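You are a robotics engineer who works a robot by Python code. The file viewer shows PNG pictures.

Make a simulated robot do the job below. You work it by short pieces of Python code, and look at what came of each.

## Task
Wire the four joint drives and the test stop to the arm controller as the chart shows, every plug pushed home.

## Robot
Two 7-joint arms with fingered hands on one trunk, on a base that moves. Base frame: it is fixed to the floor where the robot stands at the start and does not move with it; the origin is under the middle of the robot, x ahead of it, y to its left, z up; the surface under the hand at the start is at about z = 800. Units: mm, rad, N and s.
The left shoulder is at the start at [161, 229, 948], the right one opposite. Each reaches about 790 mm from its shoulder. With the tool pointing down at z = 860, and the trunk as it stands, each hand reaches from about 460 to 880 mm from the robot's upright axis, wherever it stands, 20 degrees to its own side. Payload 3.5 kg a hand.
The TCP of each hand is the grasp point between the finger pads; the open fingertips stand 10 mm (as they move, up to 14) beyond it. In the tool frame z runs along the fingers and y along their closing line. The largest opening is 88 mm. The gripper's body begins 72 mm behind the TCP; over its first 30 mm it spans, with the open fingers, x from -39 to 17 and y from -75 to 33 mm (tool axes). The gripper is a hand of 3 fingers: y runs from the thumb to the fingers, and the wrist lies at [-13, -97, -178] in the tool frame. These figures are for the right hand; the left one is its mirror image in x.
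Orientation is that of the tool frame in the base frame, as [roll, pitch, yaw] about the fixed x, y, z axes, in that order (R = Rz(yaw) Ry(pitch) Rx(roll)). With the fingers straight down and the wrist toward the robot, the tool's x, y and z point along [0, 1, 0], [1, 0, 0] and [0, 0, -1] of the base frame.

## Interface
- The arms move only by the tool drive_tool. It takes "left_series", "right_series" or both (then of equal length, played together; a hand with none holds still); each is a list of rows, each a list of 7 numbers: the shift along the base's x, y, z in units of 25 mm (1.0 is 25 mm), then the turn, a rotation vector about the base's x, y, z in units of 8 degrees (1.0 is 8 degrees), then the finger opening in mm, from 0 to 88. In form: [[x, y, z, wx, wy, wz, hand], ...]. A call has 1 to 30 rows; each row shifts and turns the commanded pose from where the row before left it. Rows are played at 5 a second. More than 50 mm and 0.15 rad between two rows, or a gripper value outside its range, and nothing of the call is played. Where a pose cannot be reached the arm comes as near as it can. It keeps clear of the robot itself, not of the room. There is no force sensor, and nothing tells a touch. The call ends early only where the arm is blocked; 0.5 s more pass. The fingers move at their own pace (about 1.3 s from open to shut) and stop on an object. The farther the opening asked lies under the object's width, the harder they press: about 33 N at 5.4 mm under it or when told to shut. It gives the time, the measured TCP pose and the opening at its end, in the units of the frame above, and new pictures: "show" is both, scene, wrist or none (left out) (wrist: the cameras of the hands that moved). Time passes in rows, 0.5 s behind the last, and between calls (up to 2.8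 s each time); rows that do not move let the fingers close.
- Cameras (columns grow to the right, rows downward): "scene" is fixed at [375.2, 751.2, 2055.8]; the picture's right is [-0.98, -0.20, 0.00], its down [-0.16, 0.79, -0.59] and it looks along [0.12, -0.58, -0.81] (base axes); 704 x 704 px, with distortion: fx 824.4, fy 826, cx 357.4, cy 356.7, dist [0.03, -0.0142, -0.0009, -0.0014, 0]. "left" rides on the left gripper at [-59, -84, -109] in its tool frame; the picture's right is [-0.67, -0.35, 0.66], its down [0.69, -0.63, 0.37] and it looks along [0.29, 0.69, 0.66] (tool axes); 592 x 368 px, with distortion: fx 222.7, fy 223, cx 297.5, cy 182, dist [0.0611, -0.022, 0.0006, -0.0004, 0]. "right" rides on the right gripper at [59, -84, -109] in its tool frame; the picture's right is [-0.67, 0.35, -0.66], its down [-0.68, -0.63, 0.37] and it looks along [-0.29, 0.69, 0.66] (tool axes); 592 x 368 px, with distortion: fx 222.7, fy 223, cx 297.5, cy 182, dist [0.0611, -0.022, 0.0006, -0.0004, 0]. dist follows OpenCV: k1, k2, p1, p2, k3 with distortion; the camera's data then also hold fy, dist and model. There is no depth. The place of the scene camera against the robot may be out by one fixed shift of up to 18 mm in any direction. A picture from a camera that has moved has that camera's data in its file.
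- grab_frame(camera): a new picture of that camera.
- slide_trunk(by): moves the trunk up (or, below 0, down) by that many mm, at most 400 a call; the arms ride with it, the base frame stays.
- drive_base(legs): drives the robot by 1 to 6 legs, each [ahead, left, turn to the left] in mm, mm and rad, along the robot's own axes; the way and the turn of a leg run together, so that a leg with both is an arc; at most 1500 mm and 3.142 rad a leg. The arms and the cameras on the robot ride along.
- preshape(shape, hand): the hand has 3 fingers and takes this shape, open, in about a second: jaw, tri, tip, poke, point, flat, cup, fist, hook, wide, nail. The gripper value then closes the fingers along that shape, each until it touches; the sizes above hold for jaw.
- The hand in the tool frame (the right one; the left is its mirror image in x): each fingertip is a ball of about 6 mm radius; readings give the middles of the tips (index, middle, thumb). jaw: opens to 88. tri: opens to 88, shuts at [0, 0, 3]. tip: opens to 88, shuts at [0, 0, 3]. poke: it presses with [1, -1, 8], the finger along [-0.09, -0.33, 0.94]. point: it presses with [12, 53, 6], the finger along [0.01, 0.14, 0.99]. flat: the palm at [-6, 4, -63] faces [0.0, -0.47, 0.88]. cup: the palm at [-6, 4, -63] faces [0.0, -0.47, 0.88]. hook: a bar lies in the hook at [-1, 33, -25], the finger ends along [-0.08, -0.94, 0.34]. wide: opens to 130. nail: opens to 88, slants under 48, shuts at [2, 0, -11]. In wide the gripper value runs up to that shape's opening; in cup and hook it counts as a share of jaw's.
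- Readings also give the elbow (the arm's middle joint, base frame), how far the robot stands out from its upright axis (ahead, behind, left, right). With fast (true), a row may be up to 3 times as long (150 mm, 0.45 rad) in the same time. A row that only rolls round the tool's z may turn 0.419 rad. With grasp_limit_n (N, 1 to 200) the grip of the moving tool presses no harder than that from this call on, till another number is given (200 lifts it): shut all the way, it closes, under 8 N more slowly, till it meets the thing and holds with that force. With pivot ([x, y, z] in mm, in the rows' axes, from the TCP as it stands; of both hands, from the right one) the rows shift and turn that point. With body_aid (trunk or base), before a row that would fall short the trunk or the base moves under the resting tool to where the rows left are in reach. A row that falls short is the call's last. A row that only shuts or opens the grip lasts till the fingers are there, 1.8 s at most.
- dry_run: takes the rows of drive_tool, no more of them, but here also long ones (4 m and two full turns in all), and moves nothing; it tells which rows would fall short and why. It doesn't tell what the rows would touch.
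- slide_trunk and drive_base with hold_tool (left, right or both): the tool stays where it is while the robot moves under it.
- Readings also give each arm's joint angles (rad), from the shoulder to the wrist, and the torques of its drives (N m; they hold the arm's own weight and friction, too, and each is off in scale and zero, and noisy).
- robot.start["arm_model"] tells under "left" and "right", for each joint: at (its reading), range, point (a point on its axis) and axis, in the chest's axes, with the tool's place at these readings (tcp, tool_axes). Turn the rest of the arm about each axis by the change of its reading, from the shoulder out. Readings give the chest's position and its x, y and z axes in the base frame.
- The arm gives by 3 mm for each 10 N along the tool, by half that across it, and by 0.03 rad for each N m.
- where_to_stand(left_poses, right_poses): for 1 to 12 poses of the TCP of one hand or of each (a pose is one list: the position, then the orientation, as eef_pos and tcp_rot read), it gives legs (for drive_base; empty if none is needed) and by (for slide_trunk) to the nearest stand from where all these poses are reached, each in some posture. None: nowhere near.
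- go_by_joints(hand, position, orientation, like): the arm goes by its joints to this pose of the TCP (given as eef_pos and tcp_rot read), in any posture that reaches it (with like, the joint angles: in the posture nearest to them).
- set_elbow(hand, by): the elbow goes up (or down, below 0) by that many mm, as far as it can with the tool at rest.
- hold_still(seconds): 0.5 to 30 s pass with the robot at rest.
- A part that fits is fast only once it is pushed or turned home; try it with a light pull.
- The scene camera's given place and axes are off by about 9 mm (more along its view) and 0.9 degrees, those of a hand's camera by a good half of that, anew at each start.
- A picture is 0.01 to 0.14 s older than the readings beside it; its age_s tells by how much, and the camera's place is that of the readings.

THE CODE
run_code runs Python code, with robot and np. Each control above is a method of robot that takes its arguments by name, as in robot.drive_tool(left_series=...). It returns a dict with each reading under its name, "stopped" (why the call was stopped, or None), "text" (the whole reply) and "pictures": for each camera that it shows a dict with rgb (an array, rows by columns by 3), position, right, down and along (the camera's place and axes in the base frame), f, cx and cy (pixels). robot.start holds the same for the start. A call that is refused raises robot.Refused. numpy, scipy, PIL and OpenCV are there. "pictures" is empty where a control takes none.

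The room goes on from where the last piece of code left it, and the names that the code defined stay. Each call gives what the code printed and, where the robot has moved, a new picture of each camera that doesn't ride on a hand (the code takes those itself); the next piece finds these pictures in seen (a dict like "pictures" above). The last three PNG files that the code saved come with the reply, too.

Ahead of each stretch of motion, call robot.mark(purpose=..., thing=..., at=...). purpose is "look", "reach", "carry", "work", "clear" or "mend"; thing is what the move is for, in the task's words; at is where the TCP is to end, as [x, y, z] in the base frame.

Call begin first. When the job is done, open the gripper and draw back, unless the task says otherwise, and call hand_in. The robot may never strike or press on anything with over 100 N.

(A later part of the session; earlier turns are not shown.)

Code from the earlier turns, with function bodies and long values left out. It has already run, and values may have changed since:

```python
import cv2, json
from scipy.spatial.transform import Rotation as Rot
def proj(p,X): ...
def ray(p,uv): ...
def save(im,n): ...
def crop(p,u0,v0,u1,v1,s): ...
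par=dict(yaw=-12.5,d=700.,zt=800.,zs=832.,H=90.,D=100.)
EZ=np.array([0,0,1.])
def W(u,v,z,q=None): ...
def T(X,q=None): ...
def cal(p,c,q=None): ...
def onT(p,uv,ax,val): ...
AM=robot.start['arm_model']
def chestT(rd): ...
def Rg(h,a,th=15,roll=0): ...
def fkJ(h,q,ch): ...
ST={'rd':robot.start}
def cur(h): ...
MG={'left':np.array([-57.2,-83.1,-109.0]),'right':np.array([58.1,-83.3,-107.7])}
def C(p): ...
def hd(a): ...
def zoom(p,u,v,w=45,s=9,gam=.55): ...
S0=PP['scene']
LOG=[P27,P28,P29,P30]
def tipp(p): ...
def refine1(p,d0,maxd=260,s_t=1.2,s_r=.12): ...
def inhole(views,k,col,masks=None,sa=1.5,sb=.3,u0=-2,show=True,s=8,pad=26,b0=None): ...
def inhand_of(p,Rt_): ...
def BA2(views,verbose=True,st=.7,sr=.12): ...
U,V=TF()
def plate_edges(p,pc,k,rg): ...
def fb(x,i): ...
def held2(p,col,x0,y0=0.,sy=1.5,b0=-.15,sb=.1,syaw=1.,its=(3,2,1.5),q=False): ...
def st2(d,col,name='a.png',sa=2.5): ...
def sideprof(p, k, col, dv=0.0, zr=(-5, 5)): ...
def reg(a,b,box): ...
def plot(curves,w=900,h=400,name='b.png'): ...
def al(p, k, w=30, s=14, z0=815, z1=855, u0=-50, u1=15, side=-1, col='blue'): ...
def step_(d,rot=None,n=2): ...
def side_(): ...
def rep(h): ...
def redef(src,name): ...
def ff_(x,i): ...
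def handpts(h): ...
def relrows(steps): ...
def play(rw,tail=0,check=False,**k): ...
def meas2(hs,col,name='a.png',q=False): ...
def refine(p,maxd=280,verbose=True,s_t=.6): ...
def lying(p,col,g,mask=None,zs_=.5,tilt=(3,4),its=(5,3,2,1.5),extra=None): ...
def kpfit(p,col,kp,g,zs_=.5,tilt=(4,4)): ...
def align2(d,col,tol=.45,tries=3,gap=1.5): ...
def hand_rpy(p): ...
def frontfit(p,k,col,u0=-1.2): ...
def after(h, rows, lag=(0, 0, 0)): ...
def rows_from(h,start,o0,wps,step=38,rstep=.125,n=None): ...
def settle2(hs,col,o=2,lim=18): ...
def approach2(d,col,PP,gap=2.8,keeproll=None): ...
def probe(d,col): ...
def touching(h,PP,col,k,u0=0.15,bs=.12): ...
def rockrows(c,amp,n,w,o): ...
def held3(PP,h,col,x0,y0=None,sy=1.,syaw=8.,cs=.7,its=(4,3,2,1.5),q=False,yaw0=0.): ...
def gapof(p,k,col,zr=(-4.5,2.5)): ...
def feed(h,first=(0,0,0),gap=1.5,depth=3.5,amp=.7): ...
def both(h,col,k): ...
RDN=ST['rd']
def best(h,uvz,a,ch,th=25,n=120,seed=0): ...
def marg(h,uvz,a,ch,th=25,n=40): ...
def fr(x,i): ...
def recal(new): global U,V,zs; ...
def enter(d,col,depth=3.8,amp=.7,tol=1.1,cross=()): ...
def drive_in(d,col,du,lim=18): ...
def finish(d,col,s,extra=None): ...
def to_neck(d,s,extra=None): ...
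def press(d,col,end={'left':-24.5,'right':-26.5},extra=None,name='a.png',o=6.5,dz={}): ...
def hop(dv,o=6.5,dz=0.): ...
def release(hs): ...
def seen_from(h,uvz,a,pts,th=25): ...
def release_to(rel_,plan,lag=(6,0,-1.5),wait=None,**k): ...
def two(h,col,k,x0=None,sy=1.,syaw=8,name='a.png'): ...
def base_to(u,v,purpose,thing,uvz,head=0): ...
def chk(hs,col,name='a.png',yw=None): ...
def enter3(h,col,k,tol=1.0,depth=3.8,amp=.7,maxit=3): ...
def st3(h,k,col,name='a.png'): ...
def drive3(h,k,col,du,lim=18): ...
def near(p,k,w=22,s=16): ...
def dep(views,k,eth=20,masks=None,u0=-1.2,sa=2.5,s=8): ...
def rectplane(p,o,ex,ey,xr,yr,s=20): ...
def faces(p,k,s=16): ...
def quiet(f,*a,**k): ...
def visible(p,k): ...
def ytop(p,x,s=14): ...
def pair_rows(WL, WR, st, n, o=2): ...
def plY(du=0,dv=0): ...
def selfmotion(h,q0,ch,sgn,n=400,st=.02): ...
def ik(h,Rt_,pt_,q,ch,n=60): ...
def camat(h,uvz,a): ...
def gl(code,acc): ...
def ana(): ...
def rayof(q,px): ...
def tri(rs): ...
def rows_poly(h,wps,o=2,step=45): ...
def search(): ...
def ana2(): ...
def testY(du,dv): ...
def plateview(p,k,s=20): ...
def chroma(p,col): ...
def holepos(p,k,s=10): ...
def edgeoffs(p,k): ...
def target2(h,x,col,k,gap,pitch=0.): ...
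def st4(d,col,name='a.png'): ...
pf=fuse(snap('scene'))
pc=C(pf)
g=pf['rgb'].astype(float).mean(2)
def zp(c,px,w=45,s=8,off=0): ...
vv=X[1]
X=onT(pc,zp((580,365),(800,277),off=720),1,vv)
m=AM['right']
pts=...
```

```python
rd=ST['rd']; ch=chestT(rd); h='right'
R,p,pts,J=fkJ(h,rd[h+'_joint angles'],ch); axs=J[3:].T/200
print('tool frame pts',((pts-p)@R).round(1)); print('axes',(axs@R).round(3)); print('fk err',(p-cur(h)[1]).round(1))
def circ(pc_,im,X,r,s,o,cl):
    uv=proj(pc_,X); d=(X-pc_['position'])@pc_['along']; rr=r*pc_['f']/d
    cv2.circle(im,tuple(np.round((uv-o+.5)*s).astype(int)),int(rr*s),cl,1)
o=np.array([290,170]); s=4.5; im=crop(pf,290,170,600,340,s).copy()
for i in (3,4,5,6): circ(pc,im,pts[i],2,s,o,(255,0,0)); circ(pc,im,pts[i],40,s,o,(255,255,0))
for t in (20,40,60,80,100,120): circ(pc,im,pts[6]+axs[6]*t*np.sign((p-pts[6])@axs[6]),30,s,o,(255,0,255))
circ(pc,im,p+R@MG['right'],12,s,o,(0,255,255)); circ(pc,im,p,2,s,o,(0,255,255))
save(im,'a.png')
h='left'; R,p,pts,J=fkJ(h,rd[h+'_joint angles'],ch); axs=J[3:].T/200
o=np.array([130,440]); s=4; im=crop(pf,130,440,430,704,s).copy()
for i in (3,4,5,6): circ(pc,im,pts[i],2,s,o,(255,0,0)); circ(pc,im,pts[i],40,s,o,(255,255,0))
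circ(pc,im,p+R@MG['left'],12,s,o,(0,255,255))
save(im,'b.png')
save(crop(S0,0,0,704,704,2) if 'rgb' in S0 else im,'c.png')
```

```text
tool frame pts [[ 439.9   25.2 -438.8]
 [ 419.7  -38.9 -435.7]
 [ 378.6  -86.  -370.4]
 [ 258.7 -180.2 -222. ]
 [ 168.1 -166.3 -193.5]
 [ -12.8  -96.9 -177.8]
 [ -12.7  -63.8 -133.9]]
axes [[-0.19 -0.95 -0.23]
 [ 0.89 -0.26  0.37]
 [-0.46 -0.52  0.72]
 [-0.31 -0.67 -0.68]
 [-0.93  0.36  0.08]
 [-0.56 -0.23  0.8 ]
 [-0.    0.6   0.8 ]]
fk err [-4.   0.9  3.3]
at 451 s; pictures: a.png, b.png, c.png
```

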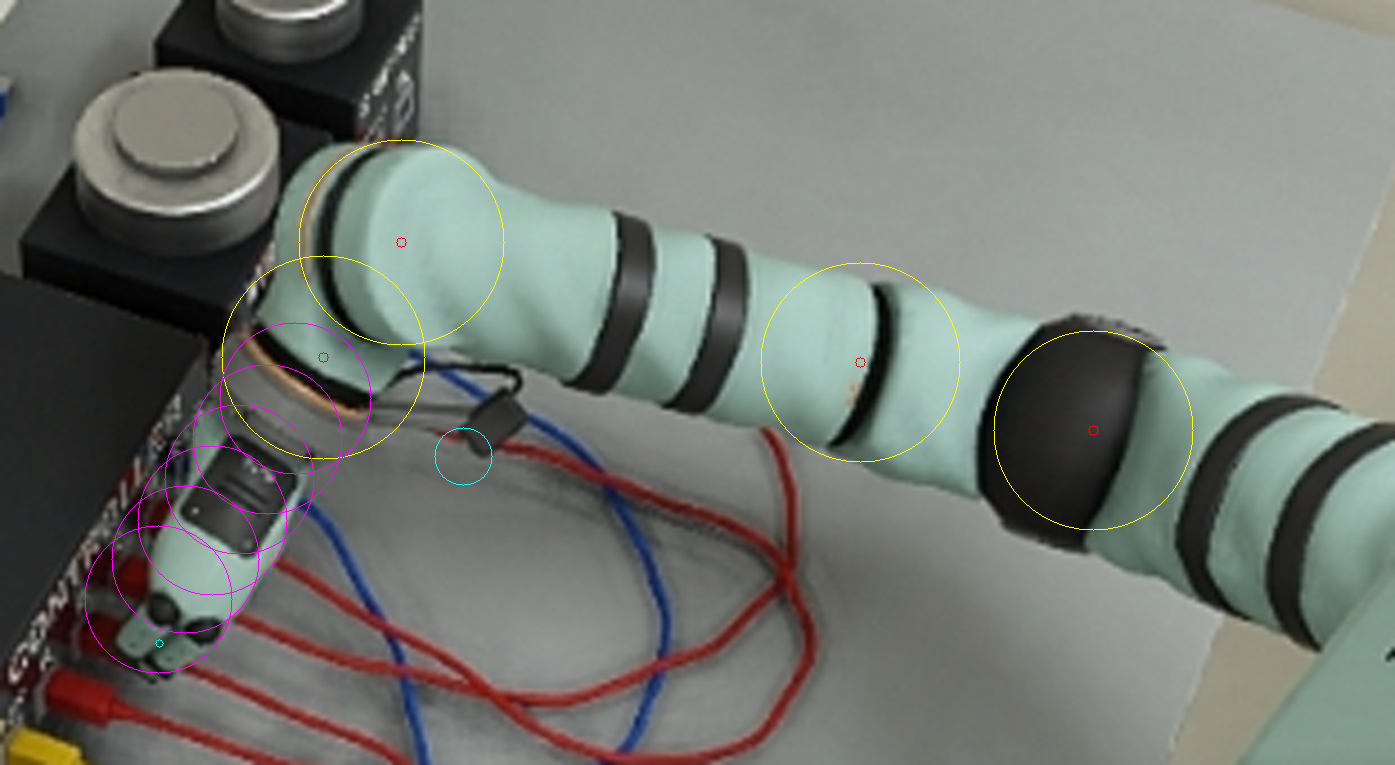

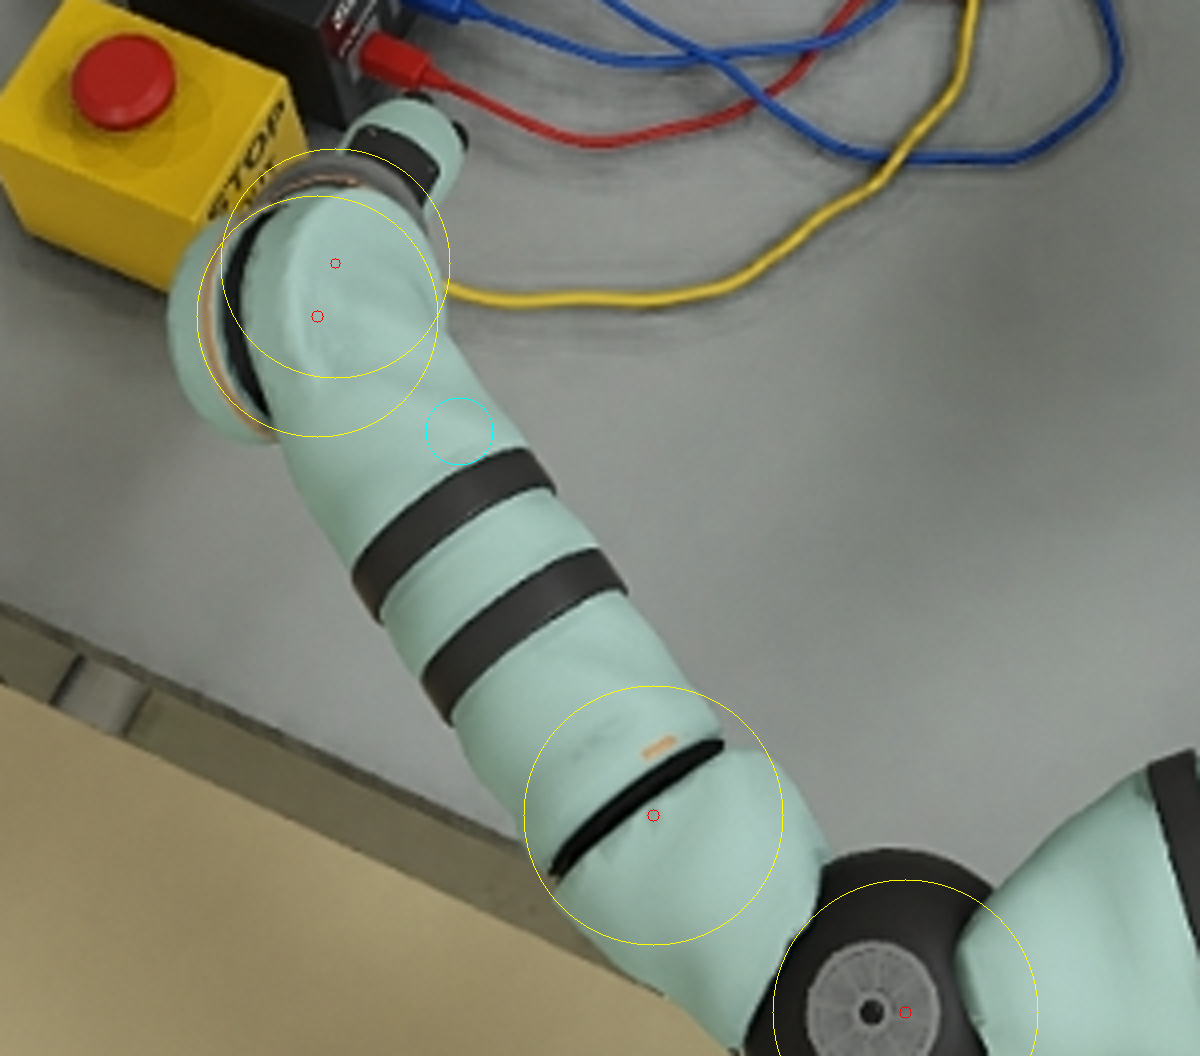

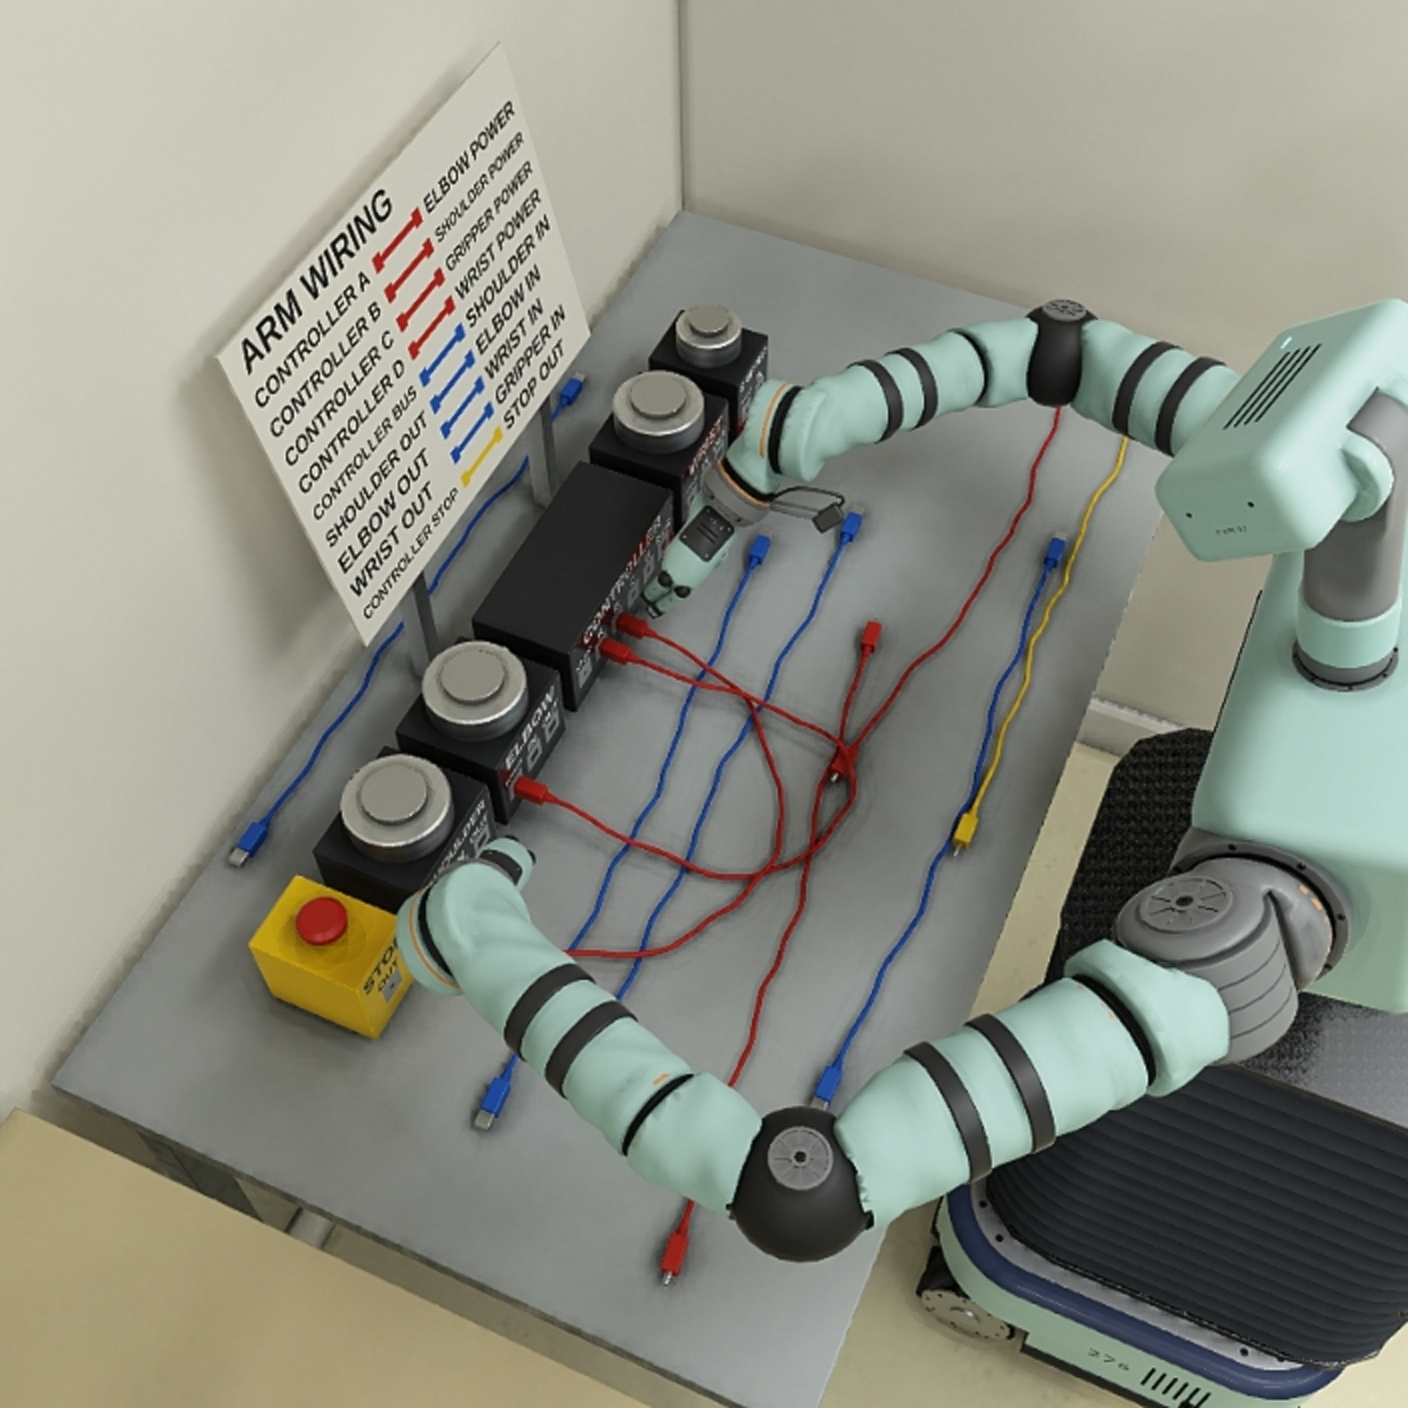

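```python
print([ (k,globals()[k]['rd']['robot x, y, heading'],globals()[k]['rd']['trunk travel left (down, up)'],globals()[k]['rd']['chest position'],globals()[k]['rd']['chest axes'][0]) for k in ('S0','S','ps_','sc') if 'rd' in globals()[k]])
p0=dict(robot.start['pictures']['scene']); p0['cam']='scene'
save(crop(p0,0,0,704,704,2),'a.png')
save(np.hstack([(255*(crop(S0,440,330,704,704,2.7)/255)**.6).astype(np.uint8),(255*(crop(p0,440,330,704,704,2.7)/255)**.6).astype(np.uint8)]),'b.png')
c0=C(S0)
for nm,px,zz in (('base front',(945,1200),(150,250)),('base front2',(1090,800),(150,250)),('bellows low',(985,1195),(250,300)),('bellows top',(1125,1068),(650,750,850)),('chest',(1195,815),(950,1050,1150))):
    print(nm,[onT(c0,np.array(px)/2,2,z).round(0) for z in zz])
```

```text
[('S0', [-1.2, -20.5, -0.237], [-150.0, 305.0], [43.2, -30.1, 1066.0], [0.9417, -0.2279, -0.2474]), ('S', [-0.9, -20.6, -0.237], [-150.0, 305.0], [46.4, -30.6, 1066.8], [0.9412, -0.228, -0.2495]), ('ps_', [-1.2, -20.5, -0.237], [-150.0, 305.0], [42.6, -30.3, 1067.2], [0.9425, -0.2278, -0.2446]), ('sc', [13.9, 104.4, -0.231], [-149.0, 306.0], [57.8, 96.4, 1065.5], [0.9429, -0.2256, -0.2449])]
base front [array([-454.,   84.,  150.]), array([-455.,  123.,  250.])]
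base front2 [array([-452., -518.,  150.]), array([-453., -448.,  250.])]
bellows low [array([-494.,  100.,  250.]), array([-493.,  119.,  300.])]
bellows top [array([-569.,   97.,  650.]), array([-563.,  148.,  750.]), array([-557.,  200.,  850.])]
chest [array([-543.,   25.,  950.]), array([-538.,   97., 1050.]), array([-532.,  169., 1150.])]
at 451 s; pictures: a.png, b.png
```

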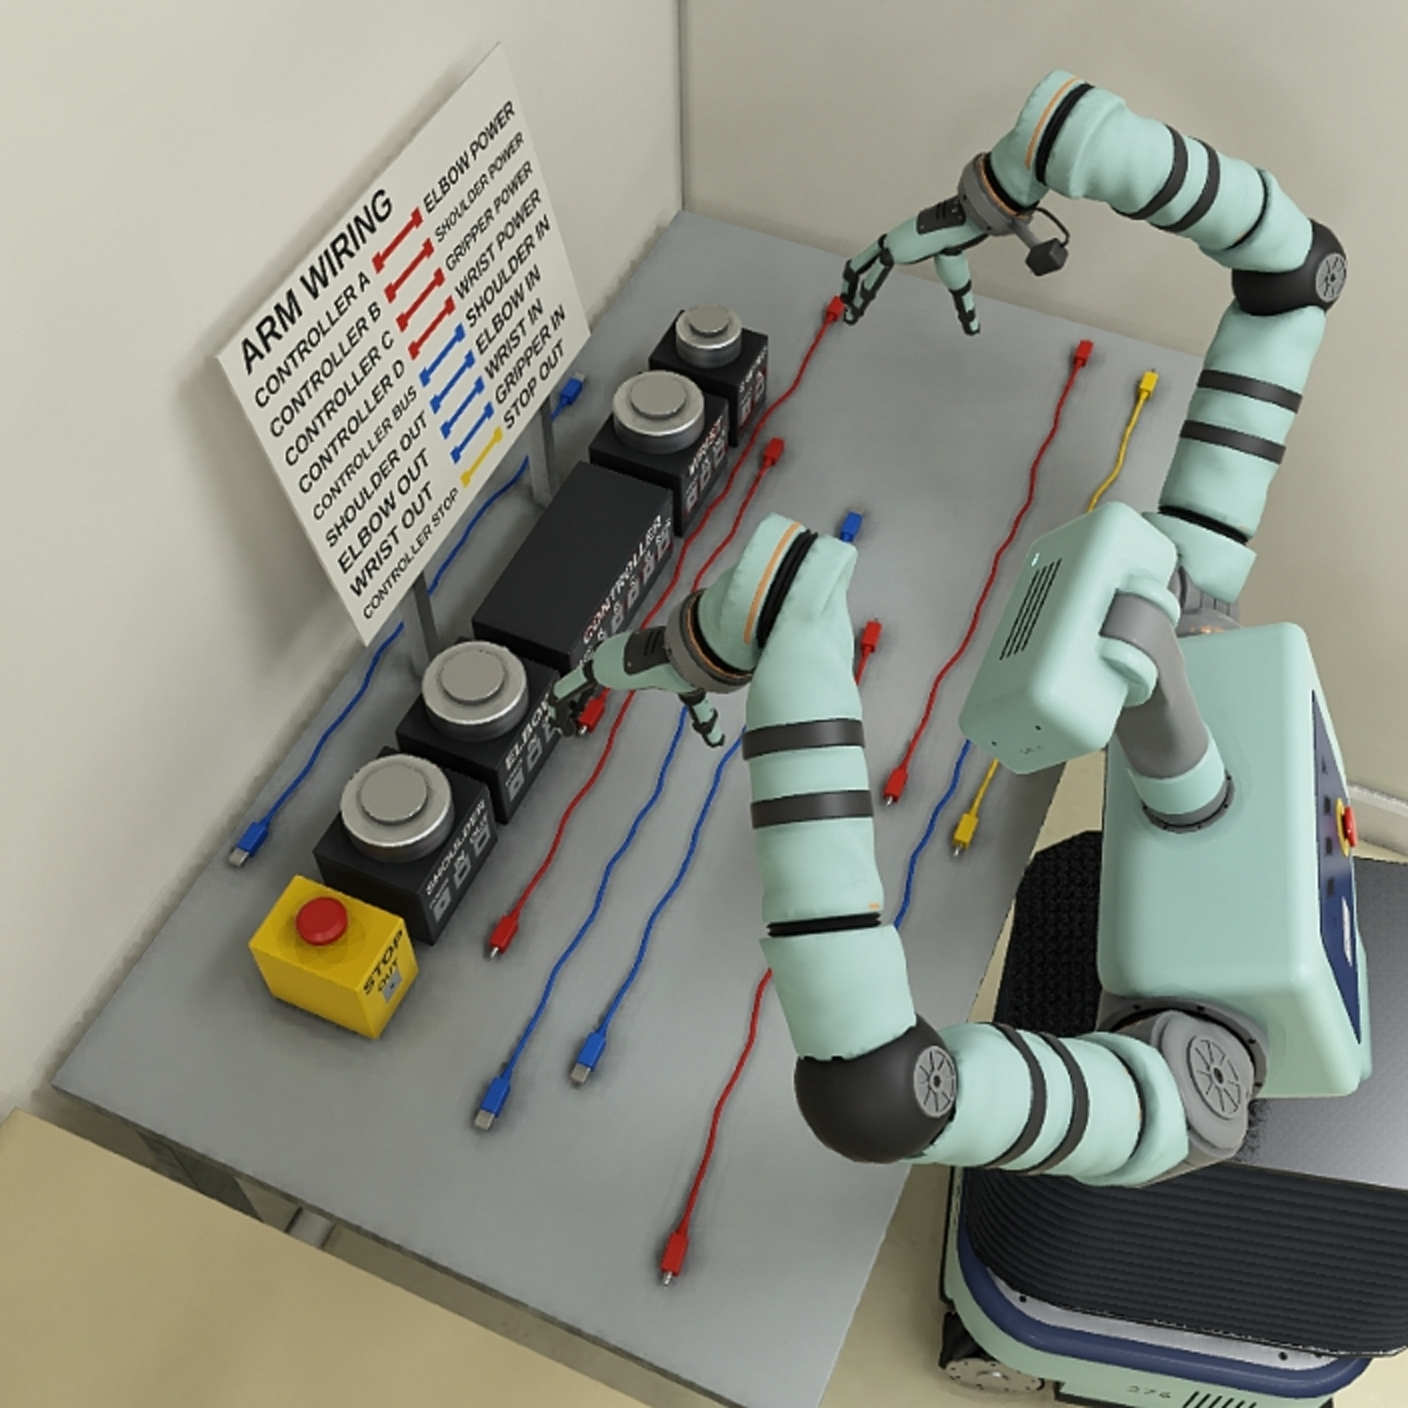

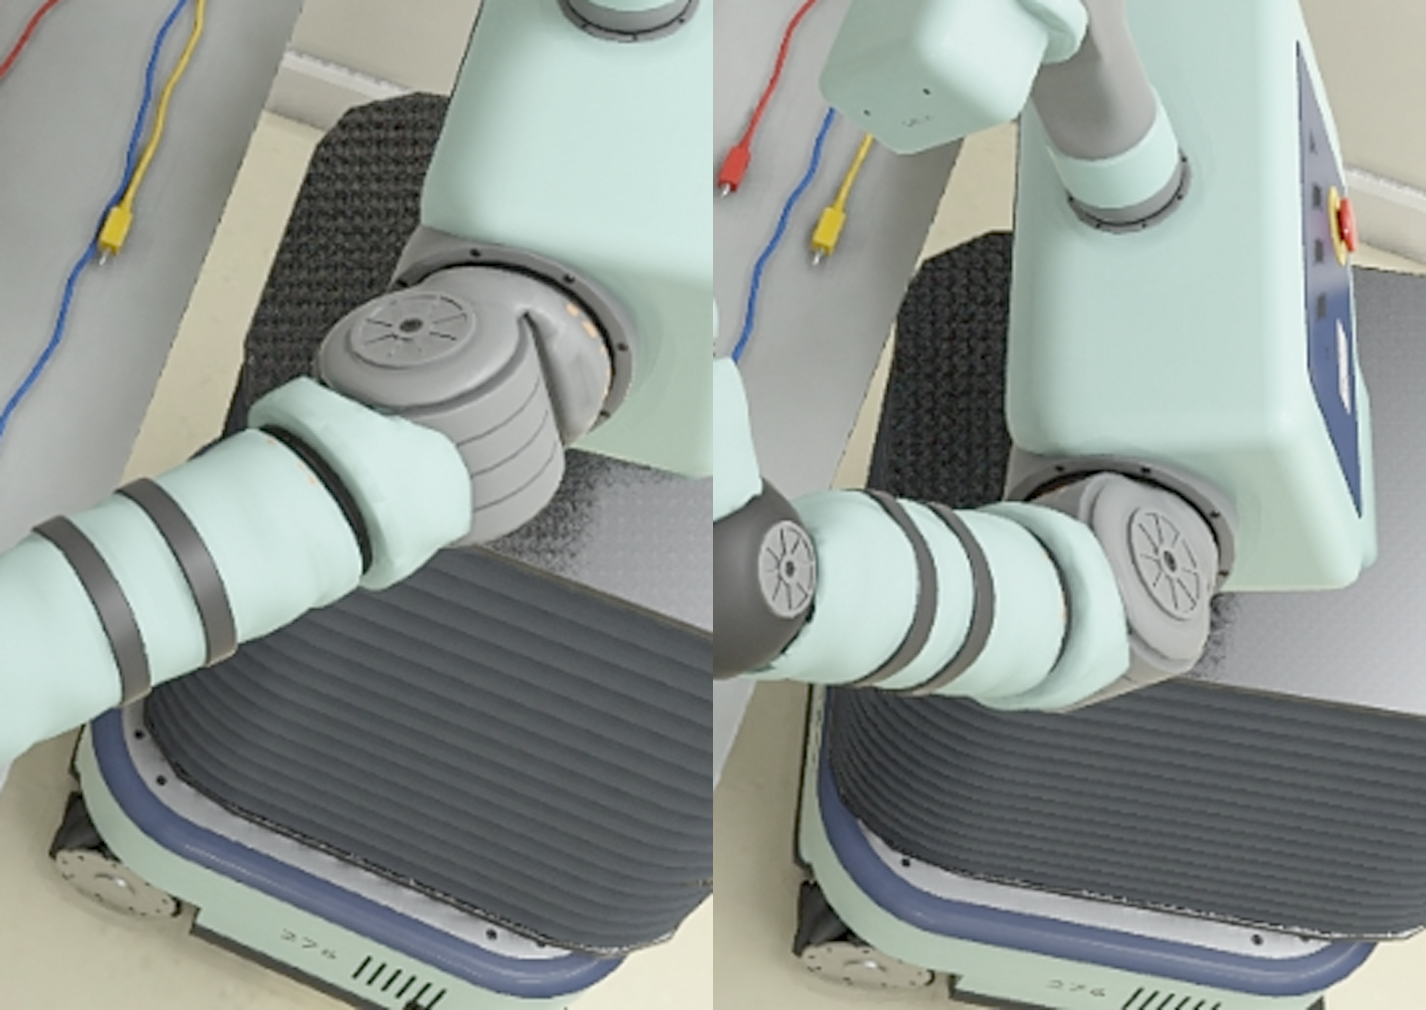

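```python
c00=cal(p0,'scene')
def onz(c,px,z):
    d=ray(c,np.array(px)/2); return c['position']+d*((z-c['position'][2])/d[2])
for z in (450,500,550,600,650,700,750):
    print(z,[onz(c00,px,z)[:2].round(0) for px in ((1245,1168),(1400,1189),(1378,860),(1405,863),(1095,832),(1035,855),(1015,900),(1000,1000))])
print(robot.start['text'][:1500] if 'text' in robot.start else '')
```

```text
450 [array([-24.,  56.]), array([-172.,   50.]), array([-171., -329.]), array([-200., -330.]), array([ 139., -309.]), array([ 203., -267.]), array([ 221., -205.]), array([228., -82.])]
500 [array([-11.,  78.]), array([-155.,   71.]), array([-154., -295.]), array([-182., -297.]), array([ 147., -276.]), array([ 209., -235.]), array([ 226., -175.]), array([232., -56.])]
550 [array([ 2., 99.]), array([-137.,   93.]), array([-136., -261.]), array([-164., -263.]), array([ 154., -243.]), array([ 215., -203.]), array([ 231., -146.]), array([237., -30.])]
600 [array([ 14., 121.]), array([-120.,  115.]), array([-119., -228.]), array([-145., -229.]), array([ 162., -210.]), array([ 220., -172.]), array([ 236., -116.]), array([242.,  -4.])]
650 [array([ 27., 142.]), array([-102.,  137.]), array([-101., -194.]), array([-127., -195.]), array([ 170., -177.]), array([ 226., -140.]), array([241., -86.]), array([247.,  22.])]
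700 [array([ 40., 164.]), array([-85., 158.]), array([ -84., -160.]), array([-108., -162.]), array([ 177., -144.]), array([ 231., -108.]), array([246., -56.]), array([252.,  47.])]
750 [array([ 53., 185.]), array([-67., 180.]), array([ -67., -127.]), array([ -90., -128.]), array([ 185., -111.]), array([237., -76.]), array([251., -27.]), array([257.,  73.])]
clock: 0.0
left_eef_pos: [551.2, 102.0, 1122.8]
left_tcp_rot: [-3.14, -0.001, 1.571]
left_gripper_width: 87.7
left_shape: jaw
left_fingertips: [[-4.7, 49.6, 2.2], [9.3, 50.0, 3.7], [-0.2, -49.7, 1.4]]
left_joint angles: [2.716, 1.047, -1.264, 1.485, 2.487, -2.269, 1.857]
left_joint torques: [10.33, 0.2, 3.52, -2.12, -0.3, -0.16, 0.03]
left_elbow: [355.7, 339.5, 1148.7]
right_eef_pos: [415.3, -348.0, 1117.3]
right_tcp_rot: [-3.141, -0.002, 1.57]
right_gripper_width: 87.8
right_shape: jaw
right_fingertips: [[4.1, 48.8, 1.7], [-9.2, 50.0, 3.1], [-0.4, -49.8, 0.8]]
right_joint angles: [1.178, 2.429, 0.019, 1.73, 2.868, -1.873, 1.009]
right_joint torques: [1.89, 7.03, 3.97, -3.64, -0.17, 0.26, 0.03]
right_elbow: [104.0, -455.2, 1123.4]
trunk travel left (down, up): [-40.0, 415.0]
robot x, y, heading: [4.0, -0.3, 0.003]
stands out: [615.0, 248.0, 408.0, 532.0]
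chest position: [106.1, -1.0, 935.2]
chest axes: [[0.8988, 0.0004, -0.4383], [0.0, 1.0, 0.0008], [0.4383, -0.0007, 0.8988]]
at 451 s; pictures: none, as the robot has not moved
```

```python
def chest_t(u,v,head,t):
    Rz_=Rot.from_euler('z',par['yaw']+head,degrees=True).as_matrix()
    return Rz_@Rot.from_euler('y',26-.107*t,degrees=True).as_matrix(), W(u,v,0)+Rz_@np.array([102-.535*t,0,935+1.19*t])
TS=np.array([(0,17,3,6),(3,25,-25,9),(3,25,-55,11),(-5,20,-65,14),(-9,5,-45,12),(0,-18,3,6),(0,-28,-25,9),(0,-42,-60,15),(-5,-50,-88,16),(-11,0,-75,28),(-11,-25,-92,29),(-12,-47,-111,34),(-12.7,-63.8,-133.9,38),(63,-94,-119,18),(35,-80,-125,10),(60,-105,-140,10)],float)
TN=['itip','i1','i2','knuckle','mid','ttip','t1','t2','t3','palm','palm2','flange','w7','cam','bracket','camlead']
def sbox(X,lo,hi): 
    q=np.maximum(np.array(lo)-X,X-np.array(hi)); return np.linalg.norm(np.maximum(q,0),axis=1)+np.minimum(q.max(1),0)
def scyl(X,c,r,z):
    q=np.c_[np.hypot(X[:,0]-c[0],X[:,1]-c[1])-r,X[:,2]-z]; return np.linalg.norm(np.maximum(q,0),axis=1)+np.minimum(q.max(1),0)
def obst(X):
    ca=np.arctan2(58,299); Y=np.c_[(X[:,0]-132)*np.cos(ca)-(X[:,2]-951)*np.sin(ca),X[:,1],(X[:,0]-132)*np.sin(ca)+(X[:,2]-951)*np.cos(ca)]
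    return {'wall':241-X[:,0],'rwall':X[:,1]+730,'wbox':sbox(X,(0,-311,700),(97,-199,887)),'gbox':sbox(X,(0,-416,700),(97,-336,887)),'row':sbox(X,(0,-185,700),(97,402,887)),
     'wcyl':np.minimum(scyl(X,(48.5,-255),44,917),scyl(X,(48.5,-255),28,927)),'gcyl':np.minimum(scyl(X,(48.5,-376),33,917),scyl(X,(48.5,-376),21,927)),'chart':sbox(Y,(0,-282,0),(8,148,306)),'post':sbox(X,(135,-192,700),(165,-168,960)),
     'table':np.where(X[:,2]>830,sbox(X,(-432,-670,770),(216,530,800)),99)}
def spheres(h,R,p,pts=None,J=None):
    S_=TS.copy()
    if h=='left': S_[:,0]*=-1
    X=p+S_[:,:3]@R.T; r=list(S_[:,3]); nm=list(TN)
    if pts is None: return np.r_[T(X),[T(p+R@np.array([-12.8*(1 if h=='right' else -1),-97,-178]))]],np.array(r+[50]),nm+['wrist']
    a6=J[3:,5]/200; ex=[pts[5]+a6*12,pts[5]-a6*12]+[pts[5]+(pts[3]-pts[5])*t for t in np.linspace(.1,.9,9)]+[pts[3]]+[pts[3]+(pts[1]-pts[3])*t for t in (.25,.5,.75,1)]
    return T(np.r_[X,ex]),np.array(r+[43]*2+[39]*9+[50]+[50]*4),nm+['wrist']*2+['fore']*9+['elbow']+['upper']*4
def clear(h,q=None,ch=None,pose=None,top=3):
    if pose is None: R,p,pts,J=fkJ(h,q,ch); X,r,nm=spheres(h,R,p,pts,J)
    else: X,r,nm=spheres(h,*pose)
    o=obst(X); L=sorted((round(float((d-r).min()),1),k,nm[int((d-r).argmin())]) for k,d in o.items()); return L[:top]
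RNG=np.array(AM['right']['range'])
for th in (0,-10,-15,-20,-25,-30,-40):
    for roll in (-5,0,5,10):
        R=Rg('right',hd(-90),th,roll); print(th,roll,T(W(197,-339,811.5)+R@[-12.8,-97,-178]).round(0),clear('right',pose=(R,W(197,-339,811.5))))
```

```text
0 -5 [ 116. -352.  997.] [(3.3, 'wall', 'i2'), (4.3, 'chart', 'cam'), (14.4, 'wcyl', 'cam')]
0 0 [ 100. -352.  990.] [(1.7, 'wcyl', 'cam'), (8.0, 'wall', 'i2'), (17.5, 'chart', 'cam')]
0 5 [  85. -352.  980.] [(-10.9, 'wcyl', 'cam'), (8.0, 'gcyl', 'wrist'), (12.3, 'wall', 'i1')]
0 10 [  71. -352.  970.] [(-21.0, 'wcyl', 'cam'), (-5.5, 'gcyl', 'wrist'), (7.4, 'wbox', 'cam')]
-10 -5 [ 115. -383.  992.] [(3.3, 'wall', 'i2'), (5.7, 'chart', 'cam'), (26.3, 'table', 'i1')]
-10 0 [ 100. -383.  985.] [(8.0, 'wall', 'i2'), (15.3, 'gcyl', 'wrist'), (15.9, 'wcyl', 'cam')]
-10 5 [  85. -383.  975.] [(1.1, 'gcyl', 'wrist'), (4.0, 'wcyl', 'cam'), (12.3, 'wall', 'i1')]
-10 10 [  71. -383.  965.] [(-11.8, 'gcyl', 'wrist'), (-6.8, 'wcyl', 'cam'), (5.6, 'gbox', 'w7')]
-15 -5 [ 115. -397.  988.] [(3.4, 'wall', 'i2'), (14.0, 'chart', 'cam'), (26.1, 'table', 'i1')]
-15 0 [ 100. -397.  980.] [(8.0, 'wall', 'i2'), (13.5, 'gcyl', 'wrist'), (22.4, 'chart', 'cam')]
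-15 5 [  86. -397.  971.] [(-0.8, 'gcyl', 'wrist'), (12.3, 'wall', 'i1'), (12.5, 'wcyl', 'cam')]
-15 10 [  72. -397.  961.] [(-14.6, 'gcyl', 'wrist'), (2.5, 'gbox', 'w7'), (2.7, 'wcyl', 'cam')]
-20 -5 [ 115. -412.  982.] [(3.5, 'wall', 'i2'), (24.1, 'chart', 'cam'), (25.7, 'table', 'i1')]
-20 0 [ 100. -412.  974.] [(8.0, 'wall', 'i2'), (13.2, 'gcyl', 'wrist'), (20.5, 'gbox', 'w7')]
-20 5 [  86. -412.  965.] [(-0.7, 'gcyl', 'wrist'), (9.6, 'gbox', 'w7'), (12.2, 'wall', 'i1')]
-20 10 [  73. -412.  955.] [(-14.0, 'gcyl', 'wrist'), (-1.2, 'gbox', 'w7'), (12.8, 'wcyl', 'cam')]
-25 -5 [ 114. -426.  975.] [(3.6, 'wall', 'i2'), (25.1, 'table', 'i1'), (26.3, 'gcyl', 'wrist')]
-25 0 [ 100. -426.  967.] [(8.0, 'wall', 'i2'), (13.5, 'gcyl', 'wrist'), (16.3, 'gbox', 'w7')]
-25 5 [  87. -426.  958.] [(1.0, 'gcyl', 'wrist'), (5.4, 'gbox', 'w7'), (12.2, 'wall', 'i1')]
-25 10 [  74. -426.  948.] [(-11.1, 'gcyl', 'wrist'), (-5.5, 'gbox', 'w7'), (14.5, 'wall', 'i1')]
-30 -5 [ 113. -439.  967.] [(3.8, 'wall', 'i2'), (22.5, 'gbox', 'w7'), (24.3, 'table', 'i1')]
-30 0 [ 100. -439.  959.] [(8.0, 'wall', 'i2'), (11.7, 'gbox', 'w7'), (14.3, 'gcyl', 'wrist')]
-30 5 [  87. -439.  950.] [(0.9, 'gbox', 'w7'), (2.9, 'gcyl', 'wrist'), (12.1, 'wall', 'i1')]
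-30 10 [  76. -439.  940.] [(-10.0, 'gbox', 'w7'), (-7.4, 'gcyl', 'wrist'), (14.4, 'wall', 'i1')]
-40 -5 [ 112. -463.  948.] [(4.3, 'wall', 'i2'), (16.1, 'gbox', 'w7'), (22.3, 'table', 'i1')]
-40 0 [ 100. -463.  940.] [(7.0, 'gbox', 'w7'), (8.0, 'wall', 'i2'), (16.3, 'gcyl', 'cam')]
-40 5 [  89. -463.  931.] [(-1.7, 'gbox', 'w7'), (2.8, 'gcyl', 'cam'), (11.9, 'wall', 'i1')]
-40 10 [  79. -463.  921.] [(-10.1, 'gcyl', 'cam'), (-9.3, 'gbox', 'w7'), (14.0, 'wall', 'i1')]
at 451 s; pictures: none, as the robot has not moved
```

```python
def sols(h,Rt_,pt_,ch,q0,n=160):
    q,e=ik(h,Rt_,pt_,q0,ch,120)
    if e>1e-3: return None,e
    a=selfmotion(h,q,ch,1,n,.04); b=selfmotion(h,q,ch,-1,n,.04); return np.r_[b[::-1],a],e
Rgr=Rg('right',hd(-85),-20,-1); pgr=W(197,-339,811.5); print(clear('right',pose=(Rgr,pgr),top=5),T(pgr+Rgr@[-12.8,-97,-178]).round(0))
qn=np.array(ST['rd']['right_joint angles'])
for head,u in ((13.3,-679),(20,-690),(0,-665)):
  for t in (0,-35):
    for v in (-100,-150,-200):
        ch=chest_t(u,v,head,t); q,e=ik('right',Rgr,pgr,np.array([1.5,1.2,-.3,.8,1.8,-1.,0.]),ch,200); pts=fkJ('right',q,ch)[2]
        print(head,t,v,'e',round(e*200,1),q.round(2),'sh',T(pts[1]).round(0),'d',np.linalg.norm(pts[5]-pts[1]).round(0))
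print(robot.where_to_stand(right_poses=[[*pgr,*Rot.from_matrix(Rgr).as_euler('xyz')]])['text'])
```

```text
[(5.8, 'wall', 'i2'), (22.6, 'gcyl', 'wrist'), (26.2, 'gbox', 'w7'), (26.5, 'table', 't1'), (36.5, 'chart', 'cam')] [ 110. -420.  976.]
13.3 0 -100 e 6.3 [ 1.98  0.86 -0.53 -0.08  1.68 -1.33  0.04] sh [-468. -288.  935.] d 584.0
13.3 0 -150 e 0.0 [ 1.77  0.94 -0.6   0.44  1.71 -1.35  0.43] sh [-468. -339.  931.] d 585.0
13.3 0 -200 e 0.0 [ 1.77  0.9  -0.64  0.55  1.66 -1.33  0.57] sh [-468. -389.  931.] d 581.0
13.3 -35 -100 e 0.0 [ 1.84  1.08 -0.55  0.51  1.78 -1.5   0.45] sh [-450. -284.  887.] d 583.0
13.3 -35 -150 e 0.0 [ 1.81  1.06 -0.59  0.67  1.75 -1.47  0.61] sh [-450. -335.  887.] d 573.0
13.3 -35 -200 e 0.0 [ 1.83  1.01 -0.63  0.74  1.7  -1.45  0.73] sh [-450. -385.  887.] d 568.0
20 0 -100 e 4.3 [ 1.79  1.12 -0.78  0.21  2.02 -1.36  0.18] sh [-459. -263.  932.] d 590.0
20 0 -150 e 0.0 [ 1.63  1.12 -0.54  0.55  1.76 -1.37  0.46] sh [-459. -314.  929.] d 581.0
20 0 -200 e 0.0 [ 1.63  1.09 -0.58  0.67  1.71 -1.35  0.6 ] sh [-459. -364.  929.] d 574.0
20 -35 -100 e 0.0 [ 1.74  1.25 -0.49  0.53  1.83 -1.52  0.42] sh [-442. -257.  885.] d 582.0
20 -35 -150 e 0.0 [ 1.69  1.24 -0.52  0.71  1.81 -1.49  0.6 ] sh [-442. -308.  885.] d 570.0
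20 -35 -200 e 0.0 [ 1.71  1.19 -0.57  0.81  1.75 -1.46  0.73] sh [-442. -358.  885.] d 562.0
0 0 -100 e 33.2 [ 2.04  0.57 -0.33 -0.02  1.37 -1.27  0.14] sh [-503. -331.  936.] d 587.0
0 0 -150 e 34.7 [ 1.95  0.57 -0.65  0.24  1.62 -1.29  0.37] sh [-503. -382.  935.] d 590.0
0 0 -200 e 30.1 [ 1.91  0.53 -0.67  0.4   1.54 -1.28  0.55] sh [-503. -432.  934.] d 587.0
0 -35 -100 e 20.8 [ 2.1   0.63 -0.17  0.12  1.24 -1.42  0.28] sh [-484. -331.  892.] d 589.0
0 -35 -150 e 13.7 [ 2.03  0.59 -0.28  0.33  1.3  -1.46  0.47] sh [-484. -381.  891.] d 589.0
0 -35 -200 e 12.4 [ 2.22  0.42 -0.95 -0.08  1.92 -1.28  0.3 ] sh [-485. -430.  894.] d 584.0
legs: [[150.0, -300.0, 0.0], [0.0, 0.0, 0.524]]
by: 0.0
at 451 s; pictures: scene
```

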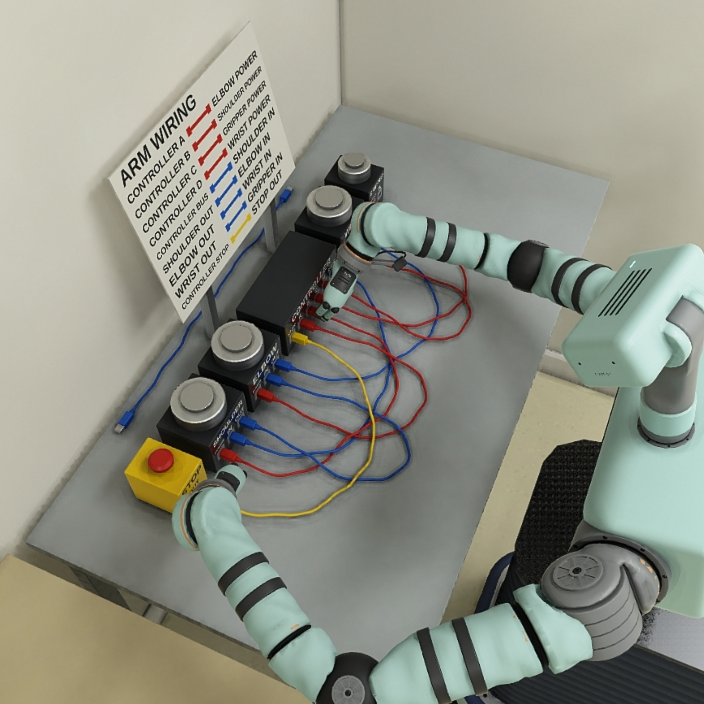

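```python
im=(255*(crop(pf,0,520,260,704,5.5)/255)**.6).astype(np.uint8); save(im,'a.png')
a=rectplane(pf,W(0,529,800),-U,-EZ,(-260,330),(-10,500),2.2); save(a,'b.png')
a=rectplane(pf,W(-432,0,800),-V,-EZ,(-400,720),(-40,800),1.2); save(a,'c.png')
```

```text
at 451 s; pictures: a.png, b.png, c.png
```

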